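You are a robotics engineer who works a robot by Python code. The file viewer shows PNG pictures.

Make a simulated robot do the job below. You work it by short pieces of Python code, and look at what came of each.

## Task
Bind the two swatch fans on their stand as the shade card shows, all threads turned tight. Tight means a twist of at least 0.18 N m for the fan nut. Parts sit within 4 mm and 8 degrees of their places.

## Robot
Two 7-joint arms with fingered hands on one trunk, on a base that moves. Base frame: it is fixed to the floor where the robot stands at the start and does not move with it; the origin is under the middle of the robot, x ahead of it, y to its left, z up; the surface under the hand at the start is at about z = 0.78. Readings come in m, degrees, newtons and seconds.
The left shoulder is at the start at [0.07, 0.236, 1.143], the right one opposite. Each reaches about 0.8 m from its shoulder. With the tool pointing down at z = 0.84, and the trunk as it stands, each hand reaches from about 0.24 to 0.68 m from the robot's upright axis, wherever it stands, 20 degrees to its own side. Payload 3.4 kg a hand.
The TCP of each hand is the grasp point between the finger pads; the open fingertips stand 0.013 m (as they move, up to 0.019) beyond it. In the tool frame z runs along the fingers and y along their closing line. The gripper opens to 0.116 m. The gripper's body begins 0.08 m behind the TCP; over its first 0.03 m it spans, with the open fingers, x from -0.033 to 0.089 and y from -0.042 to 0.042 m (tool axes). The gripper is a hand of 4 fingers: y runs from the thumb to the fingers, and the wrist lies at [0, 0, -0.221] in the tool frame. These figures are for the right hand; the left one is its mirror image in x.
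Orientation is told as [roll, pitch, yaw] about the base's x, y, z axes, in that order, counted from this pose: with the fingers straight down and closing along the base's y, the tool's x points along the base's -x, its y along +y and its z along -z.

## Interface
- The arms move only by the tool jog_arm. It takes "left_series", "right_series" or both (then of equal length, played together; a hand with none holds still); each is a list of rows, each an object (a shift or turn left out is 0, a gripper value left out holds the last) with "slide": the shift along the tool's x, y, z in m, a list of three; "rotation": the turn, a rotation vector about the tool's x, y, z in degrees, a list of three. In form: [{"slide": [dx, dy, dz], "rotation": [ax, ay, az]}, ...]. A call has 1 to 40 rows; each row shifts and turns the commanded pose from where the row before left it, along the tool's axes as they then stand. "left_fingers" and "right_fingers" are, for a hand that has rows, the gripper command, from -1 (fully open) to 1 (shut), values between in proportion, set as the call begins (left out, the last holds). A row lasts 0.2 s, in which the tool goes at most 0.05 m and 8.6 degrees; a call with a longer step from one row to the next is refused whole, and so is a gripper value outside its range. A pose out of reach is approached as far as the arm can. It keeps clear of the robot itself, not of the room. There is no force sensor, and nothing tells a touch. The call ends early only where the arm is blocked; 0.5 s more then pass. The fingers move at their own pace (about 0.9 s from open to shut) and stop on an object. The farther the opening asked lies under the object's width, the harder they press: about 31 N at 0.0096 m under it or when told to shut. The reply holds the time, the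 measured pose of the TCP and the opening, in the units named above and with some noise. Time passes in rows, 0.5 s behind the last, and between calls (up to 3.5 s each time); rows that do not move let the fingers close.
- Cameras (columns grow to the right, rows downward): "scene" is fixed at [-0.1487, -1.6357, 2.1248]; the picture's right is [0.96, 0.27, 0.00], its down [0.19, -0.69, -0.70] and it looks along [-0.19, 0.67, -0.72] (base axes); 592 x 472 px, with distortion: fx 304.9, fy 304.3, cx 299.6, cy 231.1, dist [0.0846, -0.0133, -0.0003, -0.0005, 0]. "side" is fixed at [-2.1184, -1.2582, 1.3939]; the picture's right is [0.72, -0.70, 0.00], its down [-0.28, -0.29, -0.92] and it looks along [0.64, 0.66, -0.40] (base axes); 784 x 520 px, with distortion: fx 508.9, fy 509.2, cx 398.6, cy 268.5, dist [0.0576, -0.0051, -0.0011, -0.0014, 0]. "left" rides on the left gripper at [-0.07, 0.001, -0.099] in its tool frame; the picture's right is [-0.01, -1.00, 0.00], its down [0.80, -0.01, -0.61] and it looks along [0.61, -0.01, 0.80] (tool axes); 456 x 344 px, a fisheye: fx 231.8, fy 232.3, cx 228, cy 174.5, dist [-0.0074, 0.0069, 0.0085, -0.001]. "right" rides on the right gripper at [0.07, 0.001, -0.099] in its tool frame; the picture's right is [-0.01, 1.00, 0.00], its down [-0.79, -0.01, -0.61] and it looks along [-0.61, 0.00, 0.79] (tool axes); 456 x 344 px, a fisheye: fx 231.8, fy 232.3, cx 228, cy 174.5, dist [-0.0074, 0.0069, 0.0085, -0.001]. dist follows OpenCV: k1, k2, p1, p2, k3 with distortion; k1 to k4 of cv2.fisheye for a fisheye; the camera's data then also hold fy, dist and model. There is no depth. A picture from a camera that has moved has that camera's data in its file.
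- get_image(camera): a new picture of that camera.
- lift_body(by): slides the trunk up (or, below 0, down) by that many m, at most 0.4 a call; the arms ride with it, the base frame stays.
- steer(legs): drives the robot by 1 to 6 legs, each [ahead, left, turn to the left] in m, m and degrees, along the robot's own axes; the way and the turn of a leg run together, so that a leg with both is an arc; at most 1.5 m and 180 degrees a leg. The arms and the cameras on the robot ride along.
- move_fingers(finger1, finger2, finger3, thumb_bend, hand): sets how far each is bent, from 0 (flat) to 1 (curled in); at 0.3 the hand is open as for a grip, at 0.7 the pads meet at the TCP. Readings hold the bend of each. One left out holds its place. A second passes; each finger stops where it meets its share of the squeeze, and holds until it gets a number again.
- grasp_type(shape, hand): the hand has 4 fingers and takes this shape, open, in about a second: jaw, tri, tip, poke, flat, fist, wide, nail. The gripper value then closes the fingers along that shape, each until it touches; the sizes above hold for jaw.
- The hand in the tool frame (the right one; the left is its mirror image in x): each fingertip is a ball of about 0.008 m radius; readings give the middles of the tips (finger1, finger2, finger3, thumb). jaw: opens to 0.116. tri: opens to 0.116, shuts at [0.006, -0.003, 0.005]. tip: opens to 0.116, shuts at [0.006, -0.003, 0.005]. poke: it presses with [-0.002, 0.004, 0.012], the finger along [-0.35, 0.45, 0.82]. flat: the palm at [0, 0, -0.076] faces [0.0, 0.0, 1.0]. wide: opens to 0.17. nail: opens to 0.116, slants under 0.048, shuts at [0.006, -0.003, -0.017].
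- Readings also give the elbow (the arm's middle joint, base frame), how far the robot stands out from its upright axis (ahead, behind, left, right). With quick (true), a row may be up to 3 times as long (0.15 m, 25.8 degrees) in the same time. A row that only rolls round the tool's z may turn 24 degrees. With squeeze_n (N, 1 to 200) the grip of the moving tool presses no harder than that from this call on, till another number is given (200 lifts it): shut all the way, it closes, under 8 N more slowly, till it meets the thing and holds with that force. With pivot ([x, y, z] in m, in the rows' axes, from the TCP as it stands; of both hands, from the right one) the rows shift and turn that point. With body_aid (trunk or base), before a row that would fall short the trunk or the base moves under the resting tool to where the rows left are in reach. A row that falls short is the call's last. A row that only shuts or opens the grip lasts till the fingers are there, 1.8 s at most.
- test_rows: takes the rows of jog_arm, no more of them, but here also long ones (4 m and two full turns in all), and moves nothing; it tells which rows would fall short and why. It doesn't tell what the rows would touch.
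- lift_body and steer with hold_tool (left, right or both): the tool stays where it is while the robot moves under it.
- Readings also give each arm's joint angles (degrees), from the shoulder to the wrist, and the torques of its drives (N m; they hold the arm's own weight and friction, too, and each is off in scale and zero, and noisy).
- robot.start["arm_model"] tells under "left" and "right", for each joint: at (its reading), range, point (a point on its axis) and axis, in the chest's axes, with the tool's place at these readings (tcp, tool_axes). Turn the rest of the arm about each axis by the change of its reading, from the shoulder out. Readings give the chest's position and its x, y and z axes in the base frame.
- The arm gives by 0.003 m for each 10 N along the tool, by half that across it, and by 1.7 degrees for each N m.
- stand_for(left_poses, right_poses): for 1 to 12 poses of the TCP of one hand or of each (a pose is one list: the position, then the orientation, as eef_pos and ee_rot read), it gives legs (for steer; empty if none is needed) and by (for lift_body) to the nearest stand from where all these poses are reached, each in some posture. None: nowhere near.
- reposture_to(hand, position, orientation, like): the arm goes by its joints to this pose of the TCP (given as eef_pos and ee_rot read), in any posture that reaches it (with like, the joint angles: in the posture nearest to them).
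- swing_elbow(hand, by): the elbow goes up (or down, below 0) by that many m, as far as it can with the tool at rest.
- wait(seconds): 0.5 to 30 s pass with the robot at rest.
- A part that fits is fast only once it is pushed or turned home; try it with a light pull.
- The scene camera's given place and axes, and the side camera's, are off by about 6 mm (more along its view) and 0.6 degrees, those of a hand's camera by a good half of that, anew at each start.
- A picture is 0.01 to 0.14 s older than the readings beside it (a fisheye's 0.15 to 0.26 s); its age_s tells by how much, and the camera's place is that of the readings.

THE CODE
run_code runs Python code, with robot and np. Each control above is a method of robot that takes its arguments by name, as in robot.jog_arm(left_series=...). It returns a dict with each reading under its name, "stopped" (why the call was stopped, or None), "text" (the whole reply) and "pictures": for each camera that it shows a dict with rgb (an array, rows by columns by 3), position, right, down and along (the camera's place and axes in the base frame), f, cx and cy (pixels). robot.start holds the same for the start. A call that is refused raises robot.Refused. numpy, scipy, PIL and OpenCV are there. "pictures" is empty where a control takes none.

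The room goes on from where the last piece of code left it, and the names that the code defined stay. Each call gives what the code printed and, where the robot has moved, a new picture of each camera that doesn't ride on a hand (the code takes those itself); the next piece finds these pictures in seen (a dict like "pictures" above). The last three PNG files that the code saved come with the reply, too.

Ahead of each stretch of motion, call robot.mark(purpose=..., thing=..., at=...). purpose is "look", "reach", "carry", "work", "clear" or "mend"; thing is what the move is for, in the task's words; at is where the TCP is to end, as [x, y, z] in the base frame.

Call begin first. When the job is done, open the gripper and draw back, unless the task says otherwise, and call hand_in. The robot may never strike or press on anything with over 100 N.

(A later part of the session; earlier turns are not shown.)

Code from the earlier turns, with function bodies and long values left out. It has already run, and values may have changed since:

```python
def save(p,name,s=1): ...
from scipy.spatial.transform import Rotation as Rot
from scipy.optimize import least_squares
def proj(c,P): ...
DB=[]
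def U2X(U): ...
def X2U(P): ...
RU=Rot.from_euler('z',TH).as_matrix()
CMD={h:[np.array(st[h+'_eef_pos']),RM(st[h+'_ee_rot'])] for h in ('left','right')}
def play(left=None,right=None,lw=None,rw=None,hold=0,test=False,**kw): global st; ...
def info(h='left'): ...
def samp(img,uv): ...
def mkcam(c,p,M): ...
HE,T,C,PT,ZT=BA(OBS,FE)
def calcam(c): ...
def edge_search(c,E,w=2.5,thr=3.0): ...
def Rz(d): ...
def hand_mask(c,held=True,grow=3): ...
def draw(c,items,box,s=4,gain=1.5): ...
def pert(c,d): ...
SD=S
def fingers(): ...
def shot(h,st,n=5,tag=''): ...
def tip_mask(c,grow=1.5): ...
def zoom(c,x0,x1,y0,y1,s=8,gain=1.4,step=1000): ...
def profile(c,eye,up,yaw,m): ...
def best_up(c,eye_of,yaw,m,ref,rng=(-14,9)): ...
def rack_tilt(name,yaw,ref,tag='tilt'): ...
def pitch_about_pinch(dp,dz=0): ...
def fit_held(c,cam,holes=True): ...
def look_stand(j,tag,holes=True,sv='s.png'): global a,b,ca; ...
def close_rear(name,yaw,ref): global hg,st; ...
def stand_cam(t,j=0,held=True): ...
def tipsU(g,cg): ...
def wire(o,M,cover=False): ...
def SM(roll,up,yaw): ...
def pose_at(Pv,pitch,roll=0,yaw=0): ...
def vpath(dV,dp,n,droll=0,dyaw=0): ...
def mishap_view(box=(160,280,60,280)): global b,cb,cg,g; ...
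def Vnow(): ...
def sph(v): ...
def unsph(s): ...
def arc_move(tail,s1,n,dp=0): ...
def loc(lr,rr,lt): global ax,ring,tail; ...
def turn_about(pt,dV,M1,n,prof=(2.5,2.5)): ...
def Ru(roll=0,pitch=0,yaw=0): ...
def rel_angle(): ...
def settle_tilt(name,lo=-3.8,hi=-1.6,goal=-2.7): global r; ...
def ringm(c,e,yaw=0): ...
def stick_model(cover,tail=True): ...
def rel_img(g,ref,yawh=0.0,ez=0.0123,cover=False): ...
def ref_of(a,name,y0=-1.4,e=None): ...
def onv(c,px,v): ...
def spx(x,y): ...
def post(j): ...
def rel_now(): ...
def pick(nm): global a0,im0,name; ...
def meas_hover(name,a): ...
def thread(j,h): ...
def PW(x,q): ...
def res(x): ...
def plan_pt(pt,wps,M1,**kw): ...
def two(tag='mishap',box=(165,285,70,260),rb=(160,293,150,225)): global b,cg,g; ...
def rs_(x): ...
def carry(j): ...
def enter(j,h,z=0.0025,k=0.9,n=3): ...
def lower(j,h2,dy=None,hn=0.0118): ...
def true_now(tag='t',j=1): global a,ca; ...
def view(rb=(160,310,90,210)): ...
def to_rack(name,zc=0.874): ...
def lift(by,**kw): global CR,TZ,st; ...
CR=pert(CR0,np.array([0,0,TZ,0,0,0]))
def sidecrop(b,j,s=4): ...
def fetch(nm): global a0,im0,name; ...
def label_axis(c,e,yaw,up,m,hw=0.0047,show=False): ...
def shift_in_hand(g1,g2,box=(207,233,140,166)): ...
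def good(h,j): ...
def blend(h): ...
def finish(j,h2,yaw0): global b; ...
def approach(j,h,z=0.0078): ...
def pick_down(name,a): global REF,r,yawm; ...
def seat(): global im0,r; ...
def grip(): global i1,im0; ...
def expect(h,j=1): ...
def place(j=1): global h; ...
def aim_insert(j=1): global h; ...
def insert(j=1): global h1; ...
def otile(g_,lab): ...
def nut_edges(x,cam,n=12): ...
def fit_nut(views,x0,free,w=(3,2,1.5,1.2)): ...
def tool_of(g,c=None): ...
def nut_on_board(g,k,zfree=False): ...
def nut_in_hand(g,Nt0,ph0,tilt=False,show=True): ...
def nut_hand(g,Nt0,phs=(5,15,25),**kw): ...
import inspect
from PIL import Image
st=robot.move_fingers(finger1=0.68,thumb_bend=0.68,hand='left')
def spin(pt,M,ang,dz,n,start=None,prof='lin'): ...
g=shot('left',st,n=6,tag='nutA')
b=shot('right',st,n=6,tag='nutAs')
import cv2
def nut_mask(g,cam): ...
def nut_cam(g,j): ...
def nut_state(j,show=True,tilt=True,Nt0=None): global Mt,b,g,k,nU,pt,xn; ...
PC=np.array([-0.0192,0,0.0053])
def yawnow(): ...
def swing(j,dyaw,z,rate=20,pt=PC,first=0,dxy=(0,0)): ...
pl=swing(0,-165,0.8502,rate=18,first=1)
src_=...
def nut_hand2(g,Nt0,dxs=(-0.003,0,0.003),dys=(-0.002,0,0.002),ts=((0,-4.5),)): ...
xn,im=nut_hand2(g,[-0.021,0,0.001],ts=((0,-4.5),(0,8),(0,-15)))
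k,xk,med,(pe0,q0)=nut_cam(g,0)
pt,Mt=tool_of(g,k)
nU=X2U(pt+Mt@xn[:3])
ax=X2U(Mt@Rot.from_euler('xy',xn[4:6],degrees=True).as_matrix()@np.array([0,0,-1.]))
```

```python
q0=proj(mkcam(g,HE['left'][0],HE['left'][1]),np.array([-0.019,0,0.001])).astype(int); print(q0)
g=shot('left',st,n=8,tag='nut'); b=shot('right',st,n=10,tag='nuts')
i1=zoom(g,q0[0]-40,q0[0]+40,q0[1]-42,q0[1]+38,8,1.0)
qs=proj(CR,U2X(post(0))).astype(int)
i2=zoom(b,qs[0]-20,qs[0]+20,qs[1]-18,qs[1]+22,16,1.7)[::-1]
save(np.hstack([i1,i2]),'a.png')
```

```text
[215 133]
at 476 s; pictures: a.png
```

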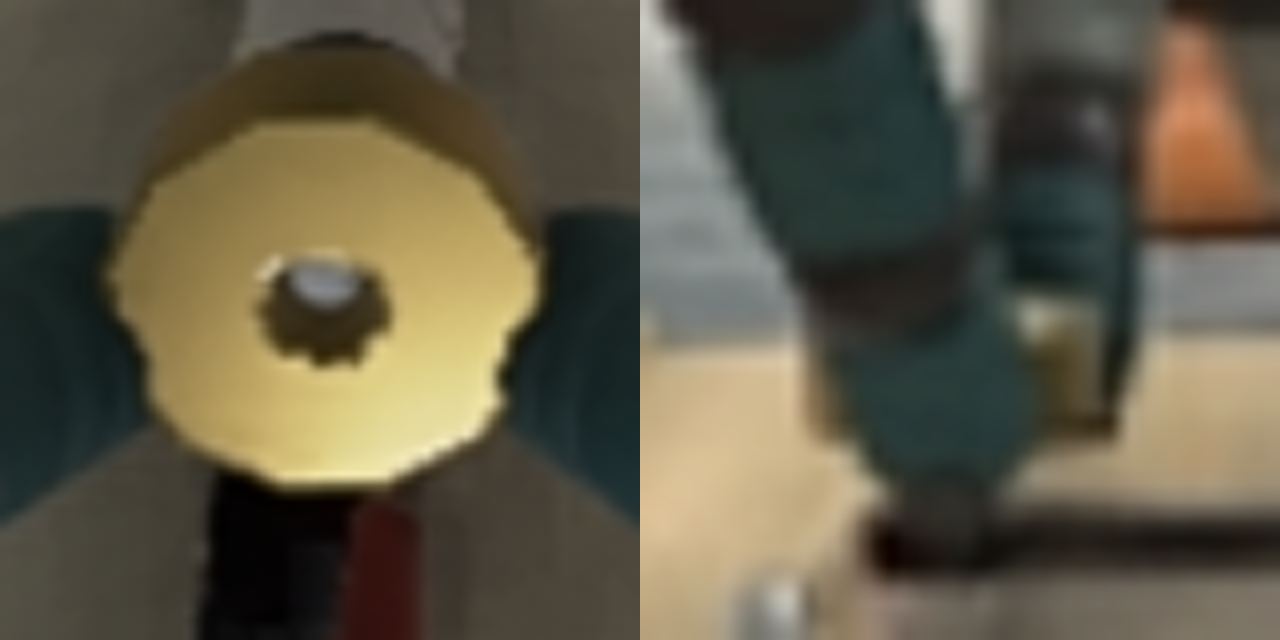

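```python
AM=robot.start['arm_model']['left']; print(AM.keys() if hasattr(AM,'keys') else type(AM))
print({k_:(v_ if k_!='joints' else v_[0]) for k_,v_ in AM.items()})
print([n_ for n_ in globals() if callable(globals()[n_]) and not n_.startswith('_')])
```

```text
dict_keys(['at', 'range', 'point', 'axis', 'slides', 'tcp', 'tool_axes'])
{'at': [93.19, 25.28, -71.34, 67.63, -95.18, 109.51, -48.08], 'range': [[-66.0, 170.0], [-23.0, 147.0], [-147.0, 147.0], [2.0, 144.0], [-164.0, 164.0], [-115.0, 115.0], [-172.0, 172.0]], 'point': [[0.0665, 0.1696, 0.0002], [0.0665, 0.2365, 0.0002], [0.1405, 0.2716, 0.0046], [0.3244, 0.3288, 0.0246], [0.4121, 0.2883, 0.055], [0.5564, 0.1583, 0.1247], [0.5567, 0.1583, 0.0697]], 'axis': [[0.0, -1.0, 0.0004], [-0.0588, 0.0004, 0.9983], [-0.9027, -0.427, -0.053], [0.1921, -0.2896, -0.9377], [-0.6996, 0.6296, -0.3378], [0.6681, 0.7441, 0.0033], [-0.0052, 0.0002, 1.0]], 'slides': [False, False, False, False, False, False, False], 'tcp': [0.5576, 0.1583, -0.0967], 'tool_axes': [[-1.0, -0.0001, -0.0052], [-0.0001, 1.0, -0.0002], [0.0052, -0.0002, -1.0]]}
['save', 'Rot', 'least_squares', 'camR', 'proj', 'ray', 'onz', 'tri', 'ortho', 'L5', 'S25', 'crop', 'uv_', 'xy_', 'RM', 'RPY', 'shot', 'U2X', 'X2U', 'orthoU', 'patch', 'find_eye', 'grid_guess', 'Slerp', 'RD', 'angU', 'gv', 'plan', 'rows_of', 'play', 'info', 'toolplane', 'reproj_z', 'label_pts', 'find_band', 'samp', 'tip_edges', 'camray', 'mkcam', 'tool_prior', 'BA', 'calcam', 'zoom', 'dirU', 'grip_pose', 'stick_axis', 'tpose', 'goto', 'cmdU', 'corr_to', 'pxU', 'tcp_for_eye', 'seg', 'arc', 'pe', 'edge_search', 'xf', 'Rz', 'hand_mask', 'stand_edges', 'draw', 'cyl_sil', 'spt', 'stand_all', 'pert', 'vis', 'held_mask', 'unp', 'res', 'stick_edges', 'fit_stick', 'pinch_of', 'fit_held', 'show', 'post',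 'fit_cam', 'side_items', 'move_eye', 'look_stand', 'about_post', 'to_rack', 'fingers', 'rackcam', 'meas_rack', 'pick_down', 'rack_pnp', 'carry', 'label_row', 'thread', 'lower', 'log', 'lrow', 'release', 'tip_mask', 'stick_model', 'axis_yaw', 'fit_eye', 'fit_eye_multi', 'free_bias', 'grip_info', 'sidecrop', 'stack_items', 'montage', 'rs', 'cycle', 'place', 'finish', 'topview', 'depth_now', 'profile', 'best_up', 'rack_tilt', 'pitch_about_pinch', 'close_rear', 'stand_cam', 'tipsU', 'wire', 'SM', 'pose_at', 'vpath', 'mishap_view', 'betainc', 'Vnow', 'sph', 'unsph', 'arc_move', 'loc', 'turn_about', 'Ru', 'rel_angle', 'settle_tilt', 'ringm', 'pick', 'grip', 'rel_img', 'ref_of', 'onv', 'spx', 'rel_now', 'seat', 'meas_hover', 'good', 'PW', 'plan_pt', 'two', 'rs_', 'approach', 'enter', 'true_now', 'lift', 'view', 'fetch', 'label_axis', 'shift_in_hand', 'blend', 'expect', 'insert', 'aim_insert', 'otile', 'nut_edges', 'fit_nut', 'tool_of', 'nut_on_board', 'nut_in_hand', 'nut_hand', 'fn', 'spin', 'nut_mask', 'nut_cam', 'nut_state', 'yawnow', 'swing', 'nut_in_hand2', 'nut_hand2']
at 476 s; pictures: none, as the robot has not moved
```

```python
def jac(s):
    q=np.array(s['left_joint angles'])-AM['at']; P=np.array(AM['point']); A=np.array(AM['axis']); tcp=np.array(AM['tcp'])
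    P=P.copy(); A=A.copy()
    for i in range(7):
        R=Rot.from_rotvec(A[i]*np.radians(q[i])).as_matrix()
        P[i+1:]=(P[i+1:]-P[i])@R.T+P[i]; A[i+1:]=A[i+1:]@R.T; tcp=(tcp-P[i])@R.T+P[i]
    C=np.array(s['chest axes']).T; T=RU.T@C
    return np.array([np.r_[T@np.cross(A[i],tcp-P[i]),T@A[i]] for i in range(7)])
J=jac(st); print(J.round(2))
tau0=np.array([9.16,-0.95,7.26,-1.11,-0.14,-0.14,0.0]); dt=np.array(st['left_joint torques'])-tau0
W=1/np.array([.7,.7,.6,.4,.15,.15,.06])
F=np.linalg.lstsq(J[:,:3]*W[:,None],-dt*W,rcond=None)[0]; print('force on hand',F,'resid',dt+J[:,:3]@F)
def nut_up(g,k,j,z0,ph0s=(5,15,25),w=(3,2,1.5,1.2),lat=0.0007):
    "upright nut on post j, seen by camera k: top height, lateral offset, phase"
    best=None; m=tip_mask(g,0.8)
    for ph in ph0s:
        x=np.r_[post(j)[:2],z0,0.013,ph,0.0031,0.0091]; E=np.vstack(nut_edges(x,k)); E=E[16:]; xo=x.copy()
        def mod(x): 
            R=Rz(x[4]-xo[4]); return np.c_[(E[:,:3]-xo[:3])@R.T+x[:3],E[:,3:]@R.T]
        for wi in w:
            q,n_,ok=edge_search(k,mod(x),w=wi,thr=1.5); p=proj(k,U2X(mod(x)[:,:3])); ok&=m[p[:,1].astype(int),p[:,0].astype(int)]==0
            def res(y): xx=x.copy(); xx[[0,1,2,4]]=y; return np.r_[(((proj(k,U2X(mod(xx)[:,:3]))-q)*n_).sum(1)/0.3)[ok],(y[:2]-post(j)[:2])/lat*3]
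            so=least_squares(res,x[[0,1,2,4]],loss='cauchy',f_scale=wi,x_scale=[.001,.001,.001,5]); x[[0,1,2,4]]=so.x
        sc=np.exp(-(so.fun[:-2]*0.3/0.5)**2).sum()
        if best is None or sc>best[0]: best=(sc,x.copy(),proj(k,U2X(mod(x)[ok,:3])))
    sc,x,p=best; q0=proj(k,U2X(x[:3])).astype(int)
    print('nut on post: off',((x[:2]-post(j)[:2])*1e3).round(1),'top %.4f phase %.1f sc %.0f'%(x[2],x[4]%30,sc))
    return x,draw(g,[(p,(0,255,0))],(q0[0]-55,q0[0]+55,q0[1]-45,q0[1]+55),4,1.3)
k,xk,med,_=nut_cam(g,0)
for z0 in (0.851,0.853,0.855):
    xx,im=nut_up(g,k,0,z0)
save(im,'a.png')
```

```text
[[ 0.28 -0.    0.36 -0.   -1.   -0.  ]
 [ 0.21  0.36 -0.    0.01 -0.    1.  ]
 [ 0.1  -0.26  0.32 -0.94 -0.34  0.01]
 [-0.32 -0.11  0.   -0.07  0.17 -0.98]
 [-0.21 -0.07  0.02 -0.29  0.94  0.18]
 [-0.07  0.21  0.    0.95  0.3  -0.09]
 [-0.    0.    0.    0.09  0.01  1.  ]]
force on hand [-10.753    0.7608  -0.1537] resid [ 0.1274 -0.1627  0.1654  1.5627 -0.3448  0.0343 -0.0296]
nut on post: off [-1.9 -0.3] top 0.8526 phase 26.3 sc 29
nut on post: off [-1.9 -0.2] top 0.8526 phase 26.2 sc 30
nut on post: off [-1.9 -0.2] top 0.8526 phase 26.3 sc 30
at 476 s; pictures: a.png
```

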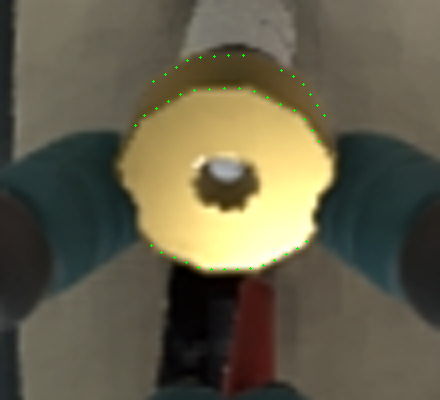

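```python
def wrench():
    J=jac(st); dt=np.array(st['left_joint torques'])-tau0; W=1/np.array([.7,.7,.6,.6,.15,.15,.06])
    F=np.linalg.lstsq(J[:,:3]*W[:,None],-dt*W,rcond=None)[0]; print('F',F.round(1),'j7',st['left_joint torques'][6]); return F
play(swing(0,-135,0.8505,rate=18,first=1),lw=0.012,quick=True,squeeze_n=12)
info(); print(fingers()); wrench()
nut_state(0)
xn,im=nut_hand2(g,[-0.019,0,0.001])
```

```text
t 479.1 left U [ 0.5956 -0.0132  0.8544] ang [  -0.1    5.  -127.7] err mm [ 1.8  3.2 -2.7] w 0.0176 bend [0.64, 0.71, 0.72, 0.63]
[[16.5, 4.8], [6.8, -0.3], [-4.8, -0.8], [-17.0, 4.4]]
F [ 4.5  7.6 -2.6] j7 0.01
nut in tool [-22.   -0.4   0.1] phase 16.8 tilt [-0.5 -3.3] fit 0.13 sc 52
t 479.1 nut-post [ 1.9  1.9 -1.7] true-cmd [ 0.9  4.3 -5.8] ang [  -1.2    4.9 -126.6] fit 0.12 torq [9.31, -2.87, 9.59, 0.53, 1.45, -1.57, 0.01]
nut in tool [-22.   -0.5   0. ] phase 17.1 tilt [-0.4 -3.4] fit 0.15 sc 51
at 479 s; pictures: scene, side, a.png
```

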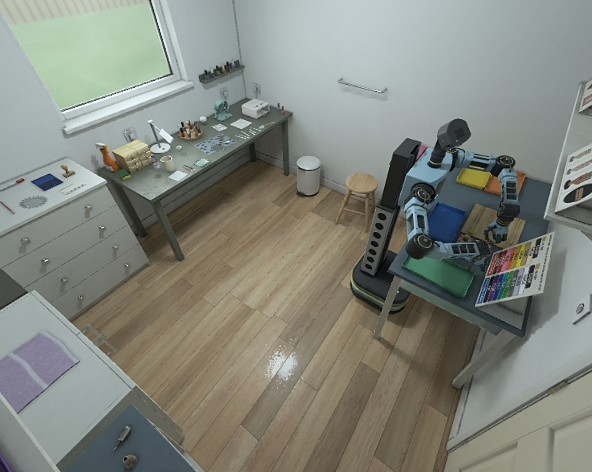

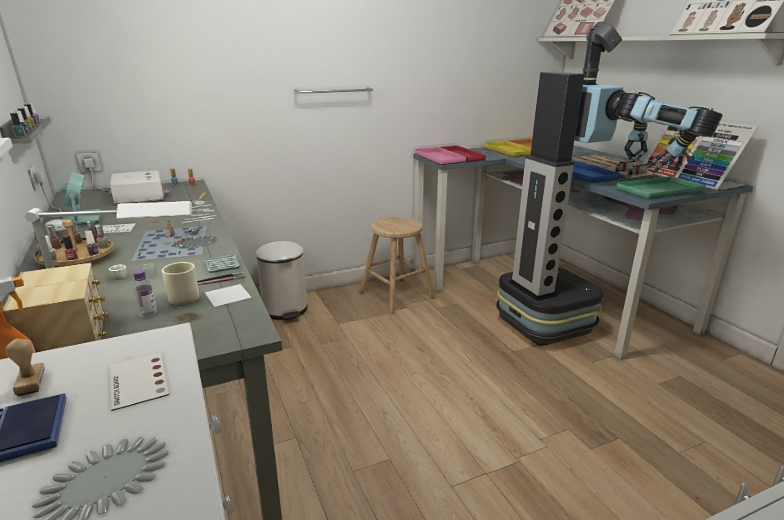

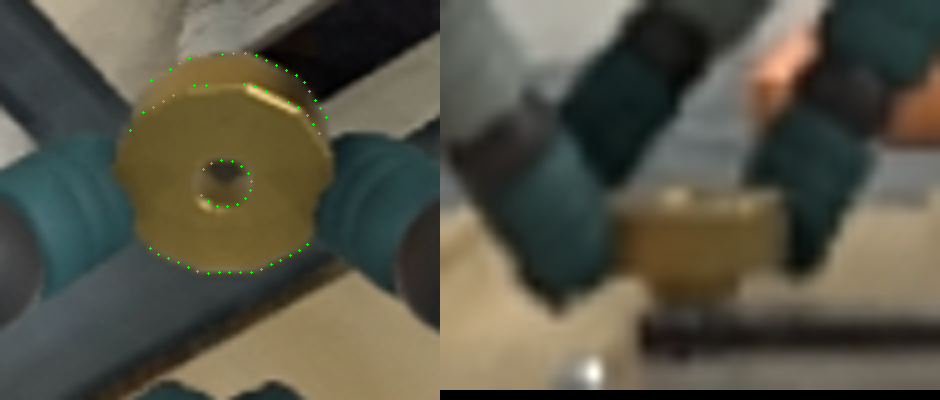

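```python
print(yawnow())
play(swing(0,302,0.8503,rate=24,first=1),lw=0.040,quick=True)
info(); print(fingers()); wrench()
nut_state(0,Nt0=np.array([-0.019,0,0.002]))
SIDE=[b]
```

```text
-127.99999999999993
t 483.8 left U [ 0.6004 -0.0343  0.856 ] ang [ -0.4   4.8 174. ] err mm [-0.4 -1.2 -0.9] w 0.0405 bend [0.56, 0.56, 0.56, 0.56]
[[28.4, 4.4], [28.5, 4.8], [-28.4, 4.4], [-29.4, 5.4]]
F [-0.1 -0.3  0. ] j7 0.08
nut in tool [-18.   -0.2   1.1] phase 16.6 tilt [ 0.2 -2.5] fit 0.16 sc 73
t 483.8 nut-post [ 7.6 -7.1  5.7] true-cmd [ 3.7 -7.6  2. ] ang [ -5.4   3.2 173.8] fit 0.18 torq [9.78, -0.83, 6.65, -1.01, -0.16, -0.1, 0.08]
at 484 s; pictures: scene, side, a.png
```

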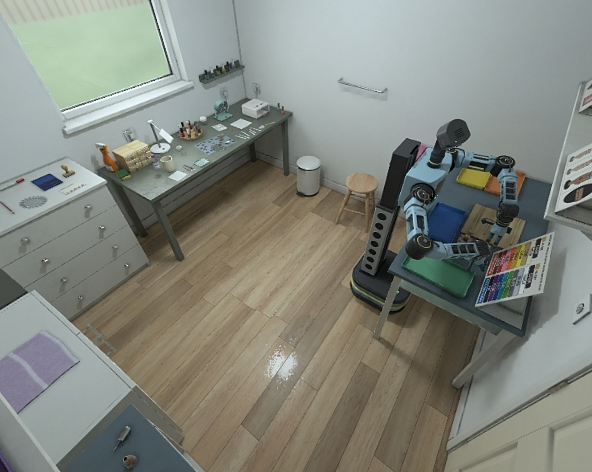

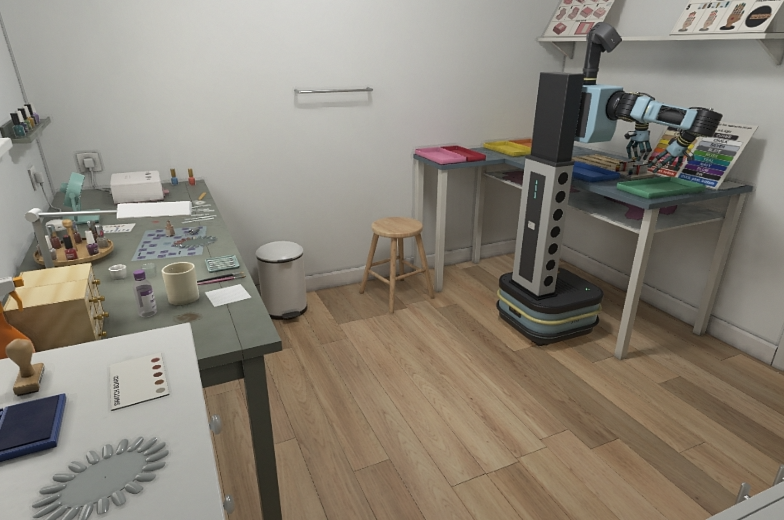

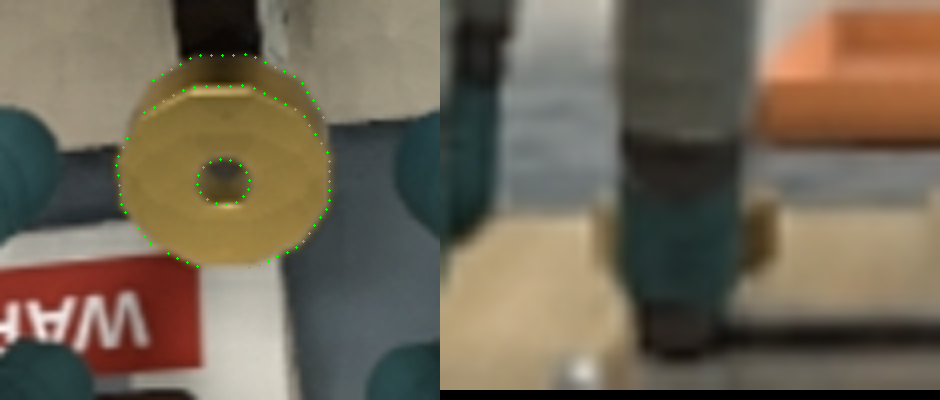

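```python
play([tuple(CMD['left'])],lw=0.012,squeeze_n=12)
info(); print(fingers()); wrench()
g=shot('left',st,n=6,tag='nut'); xn,im=nut_hand2(g,[-0.018,0,0.001]); save(im,'a.png')
```

```text
t 485.0 left U [ 0.6006 -0.034   0.856 ] ang [ -0.5   5.  173.9] err mm [-0.2 -0.9 -0.9] w 0.0175 bend [0.63, 0.72, 0.72, 0.63]
[[18.8, 3.9], [6.3, 0.9], [-5.1, -0.1], [-17.2, 4.1]]
F [ 0.4  0.8 -2. ] j7 0.09
nut in tool [-18.    0.3   0.4] phase 15.9 tilt [-0.  -3.2] fit 0.14 sc 59
at 485 s; pictures: scene, side, a.png
```

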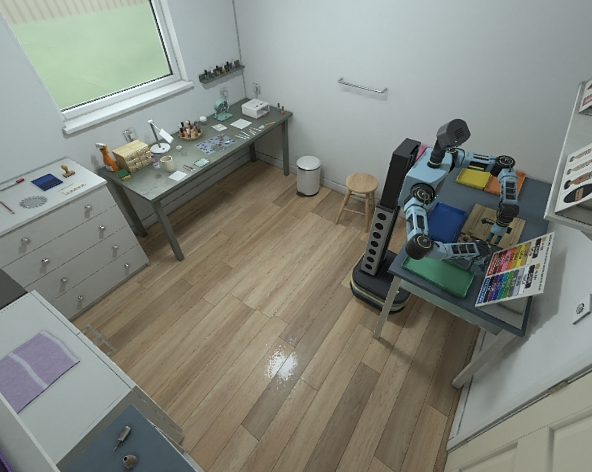

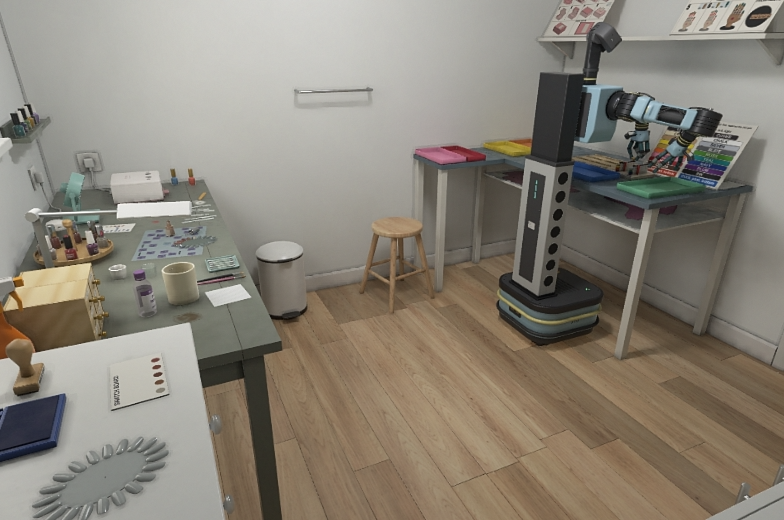

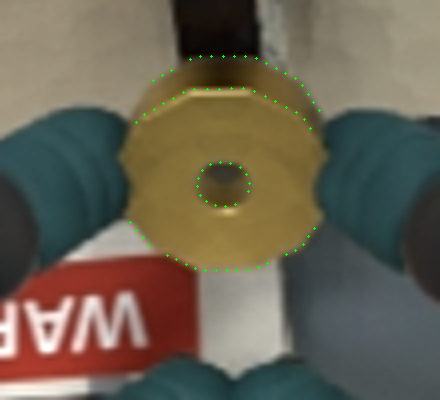

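```python
S_=[c for c in DB if c['tag'] in ('nuts','nutAs')]; print(len(S_))
qs=proj(CR,U2X(post(0))).astype(int)
tiles=[np.ascontiguousarray(zoom(S_[i],qs[0]-16,qs[0]+16,qs[1]-18,qs[1]+8,14,1.7)[::-1]) for i in (3,4,7,8)]
save(np.vstack([np.hstack(tiles[:2]),np.hstack(tiles[2:])]),'a.png')
def shift(a_,b_,box):
    x0,x1,y0,y1=box; A_=cv2.cvtColor(a_['rgb'],cv2.COLOR_RGB2GRAY).astype(np.float32); B_=cv2.cvtColor(b_['rgb'],cv2.COLOR_RGB2GRAY).astype(np.float32)
    m=np.zeros(A_.shape,np.uint8); m[y0:y1,x0:x1]=1; Wp=np.eye(2,3,dtype=np.float32)
    _,Wp=cv2.findTransformECC(A_,B_,Wp,cv2.MOTION_TRANSLATION,(3,100,1e-6),m,1); return Wp[:,2].round(2)
for i in (4,5,7,8):
    print(i,'stand',shift(S_[3],S_[i],(150,315,120,195)),'green',shift(S_[3],S_[i],(120,400,20,100)),'card',shift(S_[3],S_[i],(20,130,40,110)),'far',shift(S_[3],S_[i],(250,300,225,255)))
for zz in (0.8371,0.8321,0.850,0.851): print(zz,proj(CR,U2X(np.r_[post(0)[:2],zz]))-qs)
```

```text
9
4 stand [0.14 0.02] green [0.4 0.2] card [0.33 0.13] far [-0.03 -0.03]
5 stand [-1.14 -0.16] green [-1.43 -0.6 ] card [-0.98 -0.41] far [-0.33 -0.19]
7 stand [-0.09 -0.  ] green [ 0.21 -0.85] card [-0.35 -0.81] far [0.22 0.02]
8 stand [-0.55  0.19] green [-0.42  0.13] card [-0.21  0.26] far [-0.07 -0.  ]
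0.8371 [ 0.6872 -9.4038]
0.8321 [  0.7936 -12.933 ]
0.85 [ 0.4326 -0.1973]
0.851 [0.4141 0.522 ]
at 485 s; pictures: a.png
```

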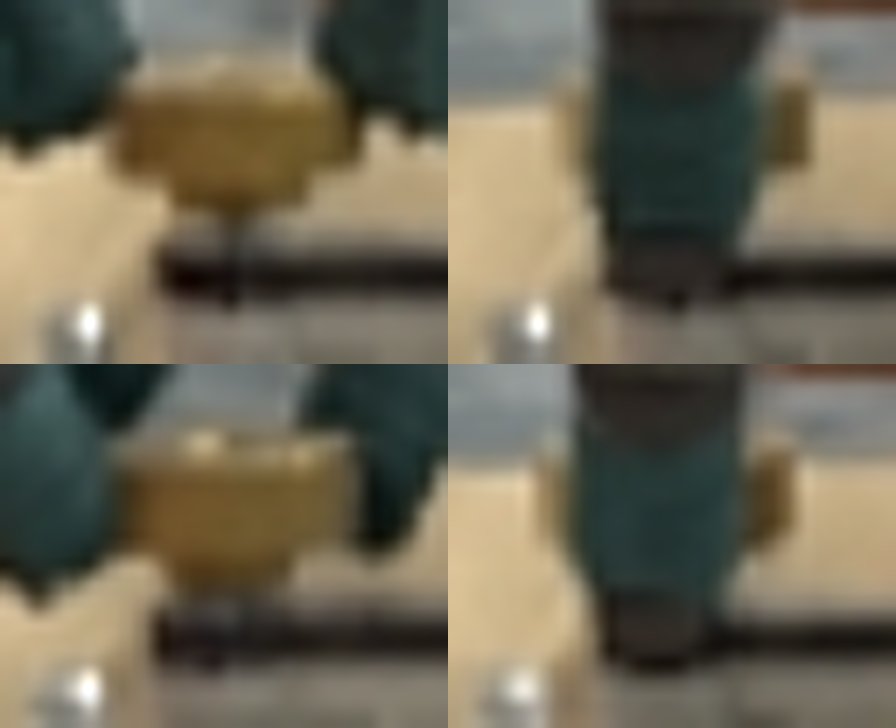

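```python
def stroke(dyaw,dz,ax,rate=20,first=0):
    p,M=CMD['left']; o=p+M@ax
    n=max(2,int(np.ceil(abs(dyaw)/rate+1.6))); w=np.ones(n)
    if n>=5: w[[0,-1]]=0.4; w[[1,-2]]=0.8
    elif n>=3: w[[0,-1]]=0.6
    f=np.cumsum(w)/w.sum(); out=[(p.copy(),M.copy())]*first
    for x_ in f:
        M2=Rz(dyaw*x_)@M; out.append((o+[0,0,dz*x_]-M2@ax,M2))
    return out
play(stroke(-314,-0.0011,np.array([-0.0185,0.0002,0.0053]),rate=22),quick=True)
info(); print(fingers()); wrench()
nut_state(0,Nt0=np.array([-0.018,0,0.001]))
```

```text
t 488.8 left U [ 0.5965 -0.0194  0.8549] ang [   0.     4.6 -140.1] err mm [-0.   0.3 -0.9] w 0.0172 bend [0.63, 0.72, 0.72, 0.64]
[[18.8, 3.9], [6.3, 0.9], [-6.0, 0.8], [-17.2, 4.1]]
F [-0.1  2.9  1.8] j7 0.05
nut in tool [-17.7   0.2   0.4] phase 20.6 tilt [-0.8 -2.5] fit 0.16 sc 55
t 488.8 nut-post [-0.9 -0.   2.5] true-cmd [-5.   0.  -0.5] ang [  -0.1    4.6 -139.2] fit 0.16 torq [8.98, -1.22, 7.1, -0.48, 0.11, -0.86, 0.05]
at 489 s; pictures: scene, side, a.png
```

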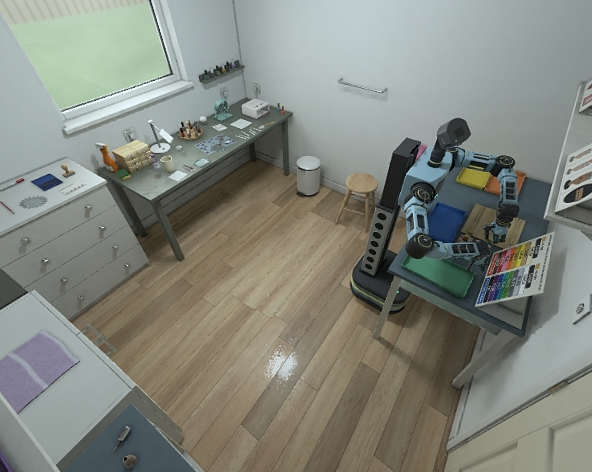

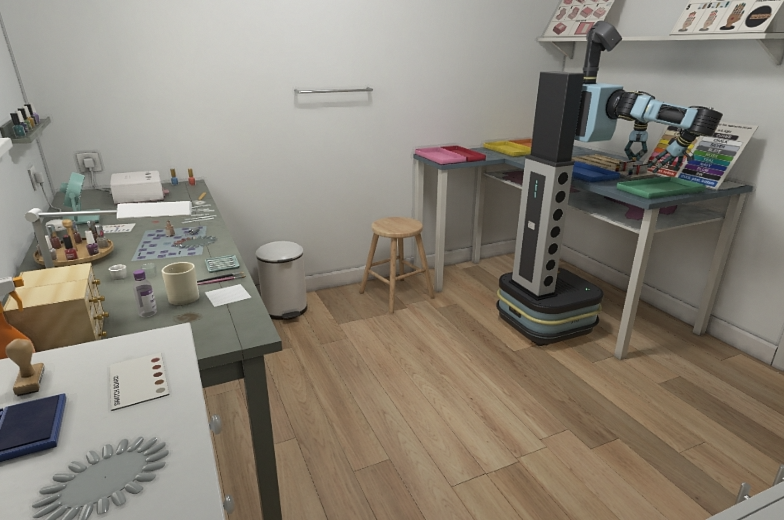

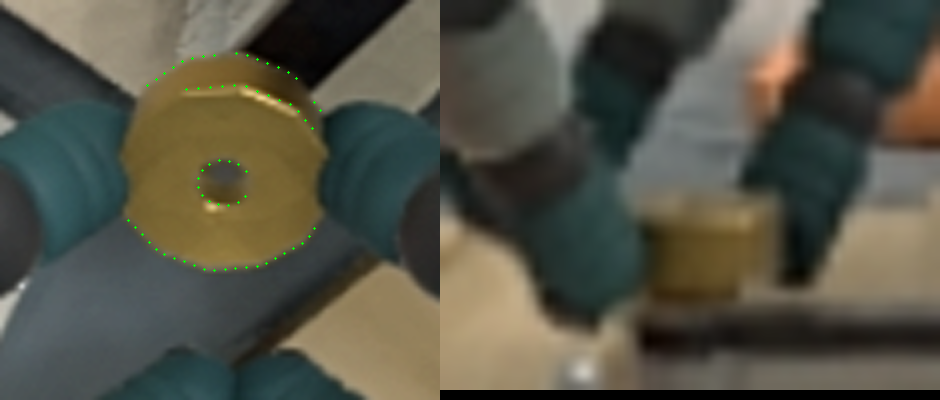

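```python
def gapview(j,imgs):
    qs=proj(CR,U2X(post(j))).astype(int); w=16 if j==0 else 28
    return np.hstack([np.ascontiguousarray(zoom(c,qs[0]-w,qs[0]+w,qs[1]-int(w*1.15),qs[1]+w//2,224//w,1.7)[::-1]) for c in imgs])
b_prev=b
play(swing(0,314,0.8497,rate=24,first=1),lw=0.040,quick=True)
g=shot('left',st,n=4,tag='nut'); xn,im=nut_hand2(g,[-0.018,0,0.001],dxs=(-0.002,0,0.002)); info()
ax=np.array([xn[0]-0.085*(0.0053-xn[2]),0,0.0053]); print(ax)
assert abs(ax[0]+0.0192)<0.002 and abs(xn[1])<0.002
play(stroke(-314,-0.0009,ax,rate=22,first=1),lw=0.012,quick=True,squeeze_n=12)
info(); print(fingers()); wrench()
nut_state(0,Nt0=np.array([-0.018,0,0.001]))
save(gapview(0,[b_prev,b]),'b.png')
```

```text
nut in tool [-19.1  -0.    0.9] phase 6.1 tilt [ 0.3 -2.9] fit 0.17 sc 72
t 493.5 left U [ 0.6014 -0.0325  0.8539] ang [ -0.1   4.5 173.9] err mm [ 0.6  0.5 -2.4] w 0.0401 bend [0.56, 0.56, 0.57, 0.56]
[-0.0195  0.      0.0053]
t 498.2 left U [ 0.597  -0.0183  0.8543] ang [  -0.3    5.1 -140.1] err mm [ 0.6  0.6 -1.1] w 0.0195 bend [0.64, 0.72, 0.72, 0.63]
[[17.3, 3.8], [6.2, -0.2], [-5.5, -0.2], [-16.9, 3.9]]
F [0.1 0.6 1.2] j7 -0.03
nut in tool [-18.7  -0.8  -0.2] phase 4.8 tilt [-3.7 -6.2] fit 0.13 sc 51
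t 498.2 nut-post [-0.4  1.3  1.6] true-cmd [-3.   0.6 -1.6] ang [  -0.3    3.9 -139. ] fit 0.24 torq [8.83, -1.28, 6.89, -1.11, -0.04, -0.29, -0.03]
at 498 s; pictures: scene, side, a.png, b.png
```

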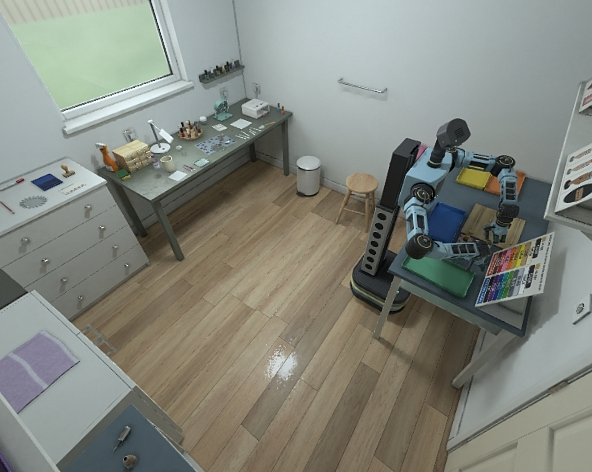

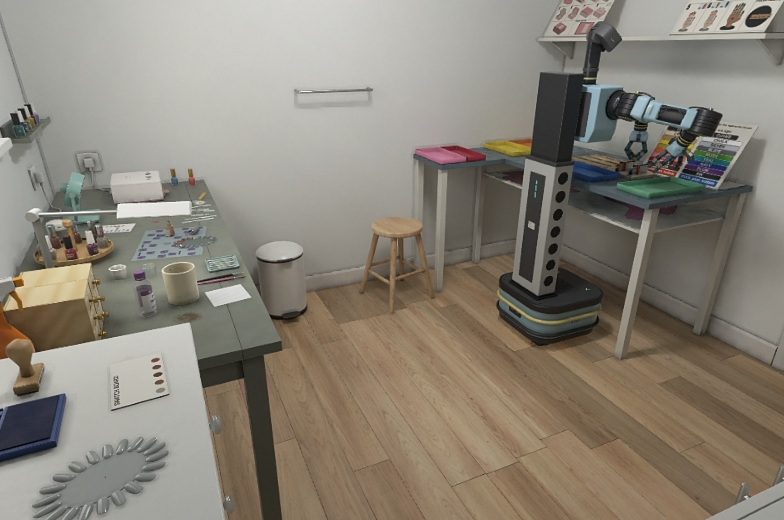

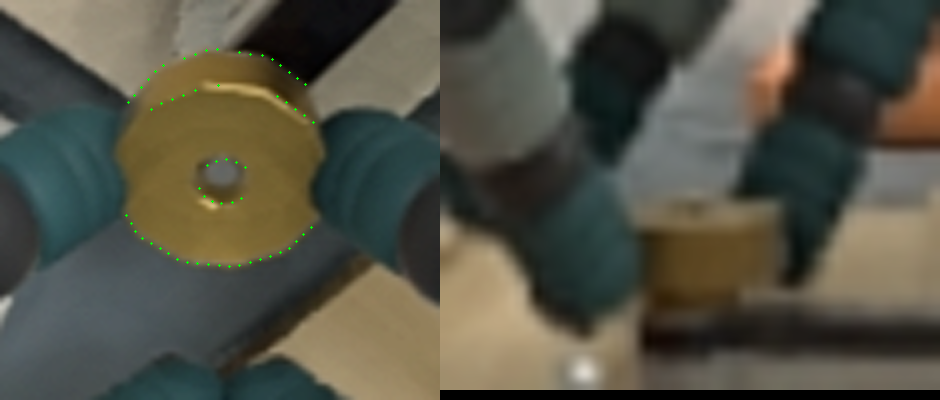

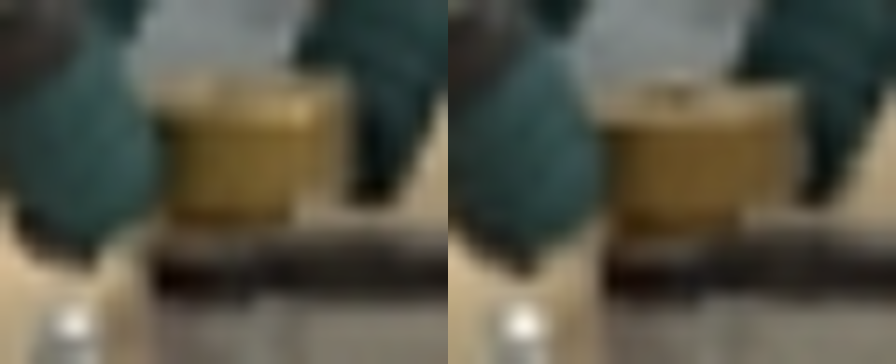

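```python
b_prev=b
play(swing(0,314,0.8497,rate=24,first=1),lw=0.040,quick=True)
g=shot('left',st,n=4,tag='nut'); g_ref=g; xn,im=nut_hand2(g,[-0.018,0,0.002],dxs=(-0.002,0,0.002)); info()
ax=np.array([xn[0]-0.085*(0.0053-xn[2]),0,0.0053]); print(ax)
assert abs(ax[0]+0.0192)<0.002 and abs(xn[1])<0.002
play(stroke(-314,-0.0009,ax,rate=22,first=1),lw=0.012,quick=True,squeeze_n=12)
info(); print(fingers()); wrench()
nut_state(0,Nt0=np.array([-0.018,0,0.0015]))
save(gapview(0,[b_prev,b]),'b.png')
```

```text
nut in tool [-17.6  -0.4   2.1] phase 25.3 tilt [ 0.1 -3.9] fit 0.19 sc 65
t 502.9 left U [ 0.5992 -0.0324  0.8549] ang [ -0.1   4.7 173.9] err mm [-1.6  0.6 -1.4] w 0.0413 bend [0.56, 0.57, 0.57, 0.56]
[-0.0179  0.      0.0053]
t 507.5 left U [ 0.5967 -0.0206  0.8539] ang [  -0.2    4.6 -140.2] err mm [-0.1 -0.5 -1.5] w 0.0191 bend [0.64, 0.72, 0.72, 0.62]
[[16.7, 3.8], [4.6, -0.5], [-6.8, 1.5], [-17.6, 3.5]]
F [-1.5  0.9 -0.6] j7 0.06
nut in tool [-17.5  -0.9   2.1] phase 24.9 tilt [-0.  -1.9] fit 0.14 sc 56
t 507.5 nut-post [-0.9  0.2  0.4] true-cmd [-4.8 -0.5 -0.4] ang [  -0.2    4.7 -139.1] fit 0.19 torq [10.14, -0.45, 7.6, -1.11, -0.4, -0.46, 0.06]
at 508 s; pictures: scene, side, a.png, b.png
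```

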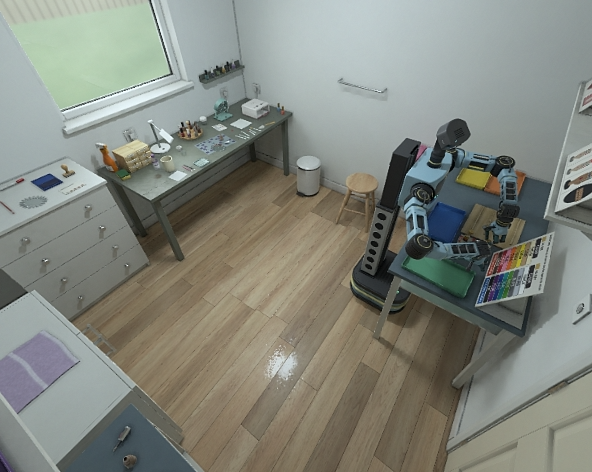

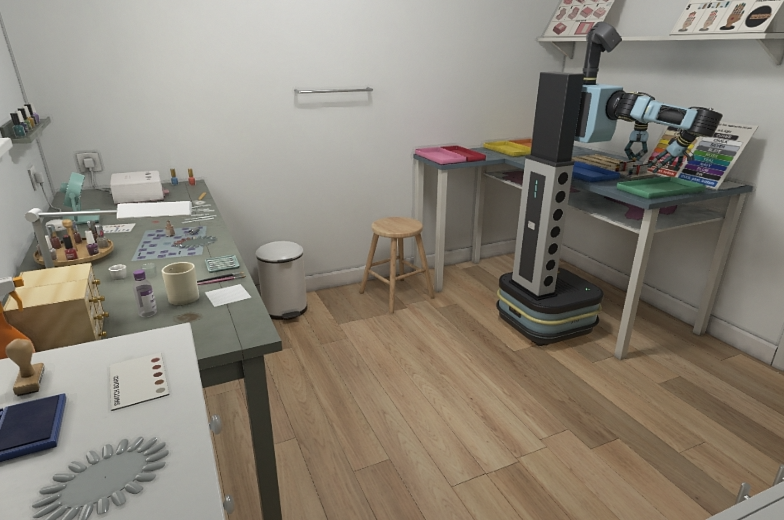

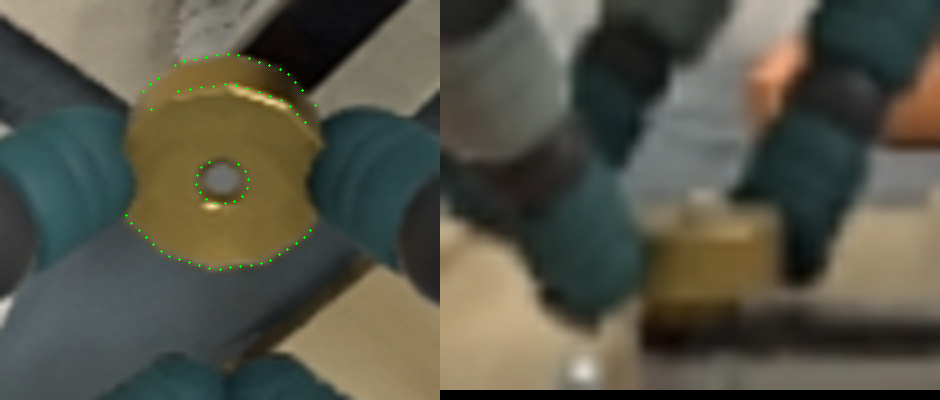

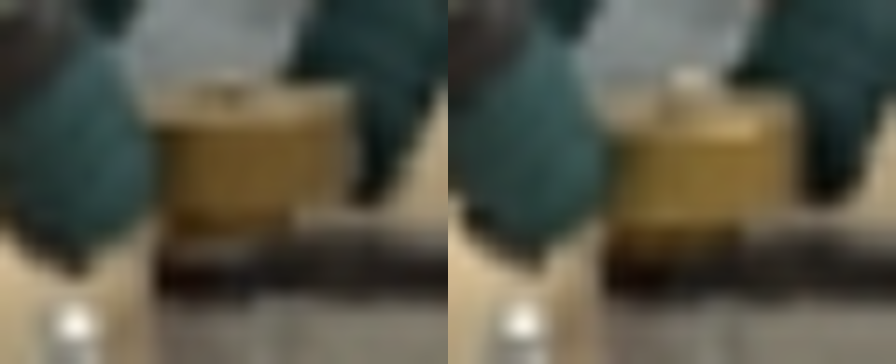

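```python
def cover_yaw(g,j,xn,show=True):
    "direction of the cover against the grey line, with the camera anchored on the nut"
    c0=calcam(g); pt,Mt=tool_of(g,c0); n_=X2U(pt+Mt@xn[:3]); P=post(j)
    # slide along the view ray to the nut's known height, then anchor
    dz=0.0; c=pert(c0,np.r_[U2X(np.r_[P[:2]-n_[:2],ZN[j]-n_[2]]),0,0,0]); m=hand_mask(c,grow=1)
    rr=np.arange(0.020,0.080,0.002); oo=np.arange(-0.016,0.01601,0.00025)
    def grid(a):
        d=Rz(SD['yaw']+a); Q=np.stack(np.broadcast_arrays(-rr[:,None],oo[None,:],0.0),-1)@d.T+np.r_[P[:2],0.8371]; p=proj(c,U2X(Q.reshape(-1,3))).reshape(len(rr),len(oo),2)
        ok=(p[...,0]>2)&(p[...,0]<453)&(p[...,1]>2)&(p[...,1]<341); pi=np.clip(p.astype(int),0,[455,343]); ok&=m[pi[...,1],pi[...,0]]==0
        return samp(g['rgb'],np.clip(p,1,[454,342])),ok
    out=[]
    for a in np.arange(-8,8.01,0.25):
        col,ok=grid(a); L=col.mean(-1); sc=0;cnt=0
        for s in (-1,1):
            i_in=(s*oo>0.0035)&(s*oo<=0.0055); i_out=(s*oo>0.0055)&(s*oo<=0.0075); v=ok[:,i_in|i_out].all(1)
            sc+=(L[v][:,i_out].mean(1)-L[v][:,i_in].mean(1)).sum() if v.any() else 0; cnt+=v.sum()
        out.append((sc/max(cnt,8),a,cnt))
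    o=max(out); col,ok=grid(0); im=cv2.resize(np.clip(col*1.8*(0.4+0.6*ok[...,None]),0,255).astype(np.uint8),(len(oo),len(rr)*8),interpolation=cv2.INTER_CUBIC)[:,::-1].copy()
    for s in (-0.0055,0.0055): im[::6,int((s+0.016)/0.00025)]=(0,255,0)
    return o[1],o[0],o[2],im
ZN=[0.8512,0.8512]
play(swing(0,314,0.8492,rate=24,first=1),lw=0.040,quick=True)
g=shot('left',st,n=4,tag='nut'); xn,im=nut_hand2(g,[-0.018,0,0.0025],dxs=(-0.002,0,0.002)); info(); wrench()
ax=np.array([xn[0]-0.085*(0.0053-xn[2]),0,0.0053]); print(ax)
a_,s_,c_,imc=cover_yaw(g,0,xn); print(a_,s_,c_)
save(np.hstack([im[:240],imc]),'a.png',1.5)
```

```text
nut in tool [-18.5  -0.4   1.5] phase 10.5 tilt [ 1.  -3.6] fit 0.16 sc 65
t 512.2 left U [ 0.6002 -0.0332  0.8547] ang [ -0.1   4.6 174.1] err mm [-0.6 -0.1 -1.1] w 0.0408 bend [0.56, 0.56, 0.57, 0.55]
F [ 0.9 -0.4 -1.5] j7 0.01
[-0.0188  0.      0.0053]
0.5 41.32795323533675 41
at 512 s; pictures: scene, side, a.png
```

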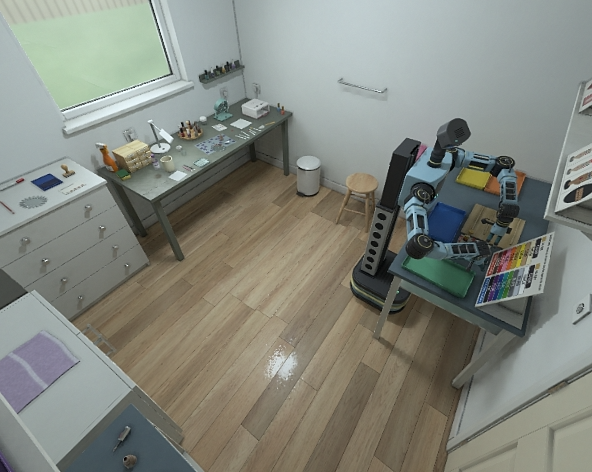

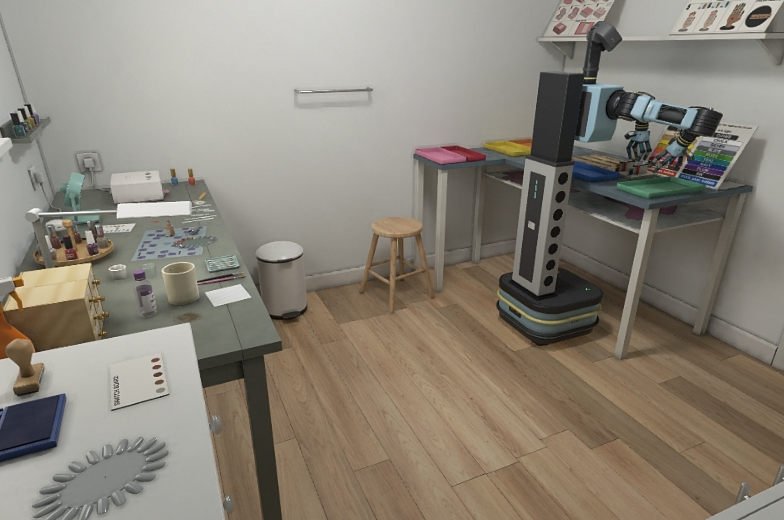

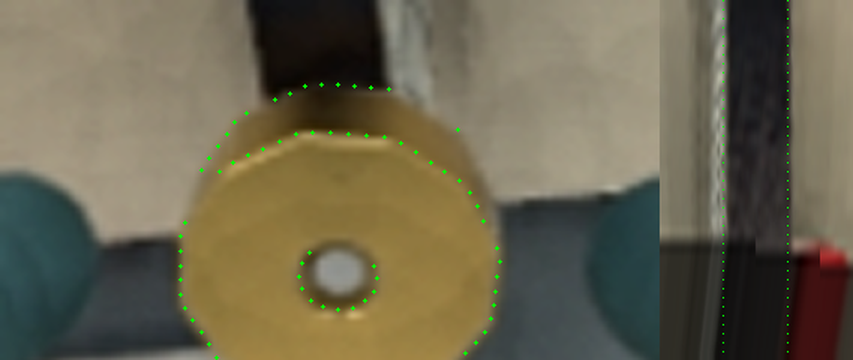

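```python
def feel(j,ax,steps,dstep=35,first=True,sq=12,ph0=None,a0=None,feed=0.0):
    global g,xn,imc,im
    hist=[]
    for i in range(steps):
        kw=dict(lw=0.012,squeeze_n=sq) if (first and i==0) else {}
        play(stroke(-dstep,feed,ax,rate=20,first=1 if (first and i==0) else 0),quick=True,**kw)
        g=shot('left',st,n=3,tag='feel'); o=max((nut_in_hand2(g,xn[:3]+[dx,0,0],ph,np.array([0,-4.])) for ph in (5,15,25) for dx in (-0.001,0.001)),key=lambda r:r[2]); xn=o[0]; im=o[3]
        a_,s_,c_,imc=cover_yaw(g,j,xn); J=jac(st); dt=np.array(st['left_joint torques'])-tau0; W=1/np.array([.7,.7,.6,.6,.15,.15,.06]); F=np.linalg.lstsq(J[:,:3]*W[:,None],-dt*W,rcond=None)[0]
        t7=st['left_joint torques'][6]
        print('t %.1f yaw %.0f nut'%(st['t'],yawnow()),(xn[:3]*1e3).round(1),'ph %.1f sc %.0f cover %.2f (%.0f,%d) j7 %.2f F'%(xn[3]%30,o[2],a_,s_,c_,t7),F.round(1))
        if ph0 is None: ph0=xn[3]
        dph=(xn[3]-ph0+15)%30-15
        if st['stopped'] or abs(dph)>5 or t7<-0.13 or (a0 is not None and c_>=8 and abs(a_-a0)>2) or np.linalg.norm(F)>8: print('stop'); break
feel(0,ax,8,dstep=38,ph0=xn[3],a0=0.5,feed=-0.00005)
save(np.hstack([im[:240],imc]),'a.png',1.5)
```

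```text
t 514.4 yaw 136 nut [-18.6   0.1   1.8] ph 15.8 sc 45 cover -2.50 (33,60) j7 0.01 F [-1.3  1.9 -1.3]
stop
at 514 s; pictures: scene, side, a.png
```

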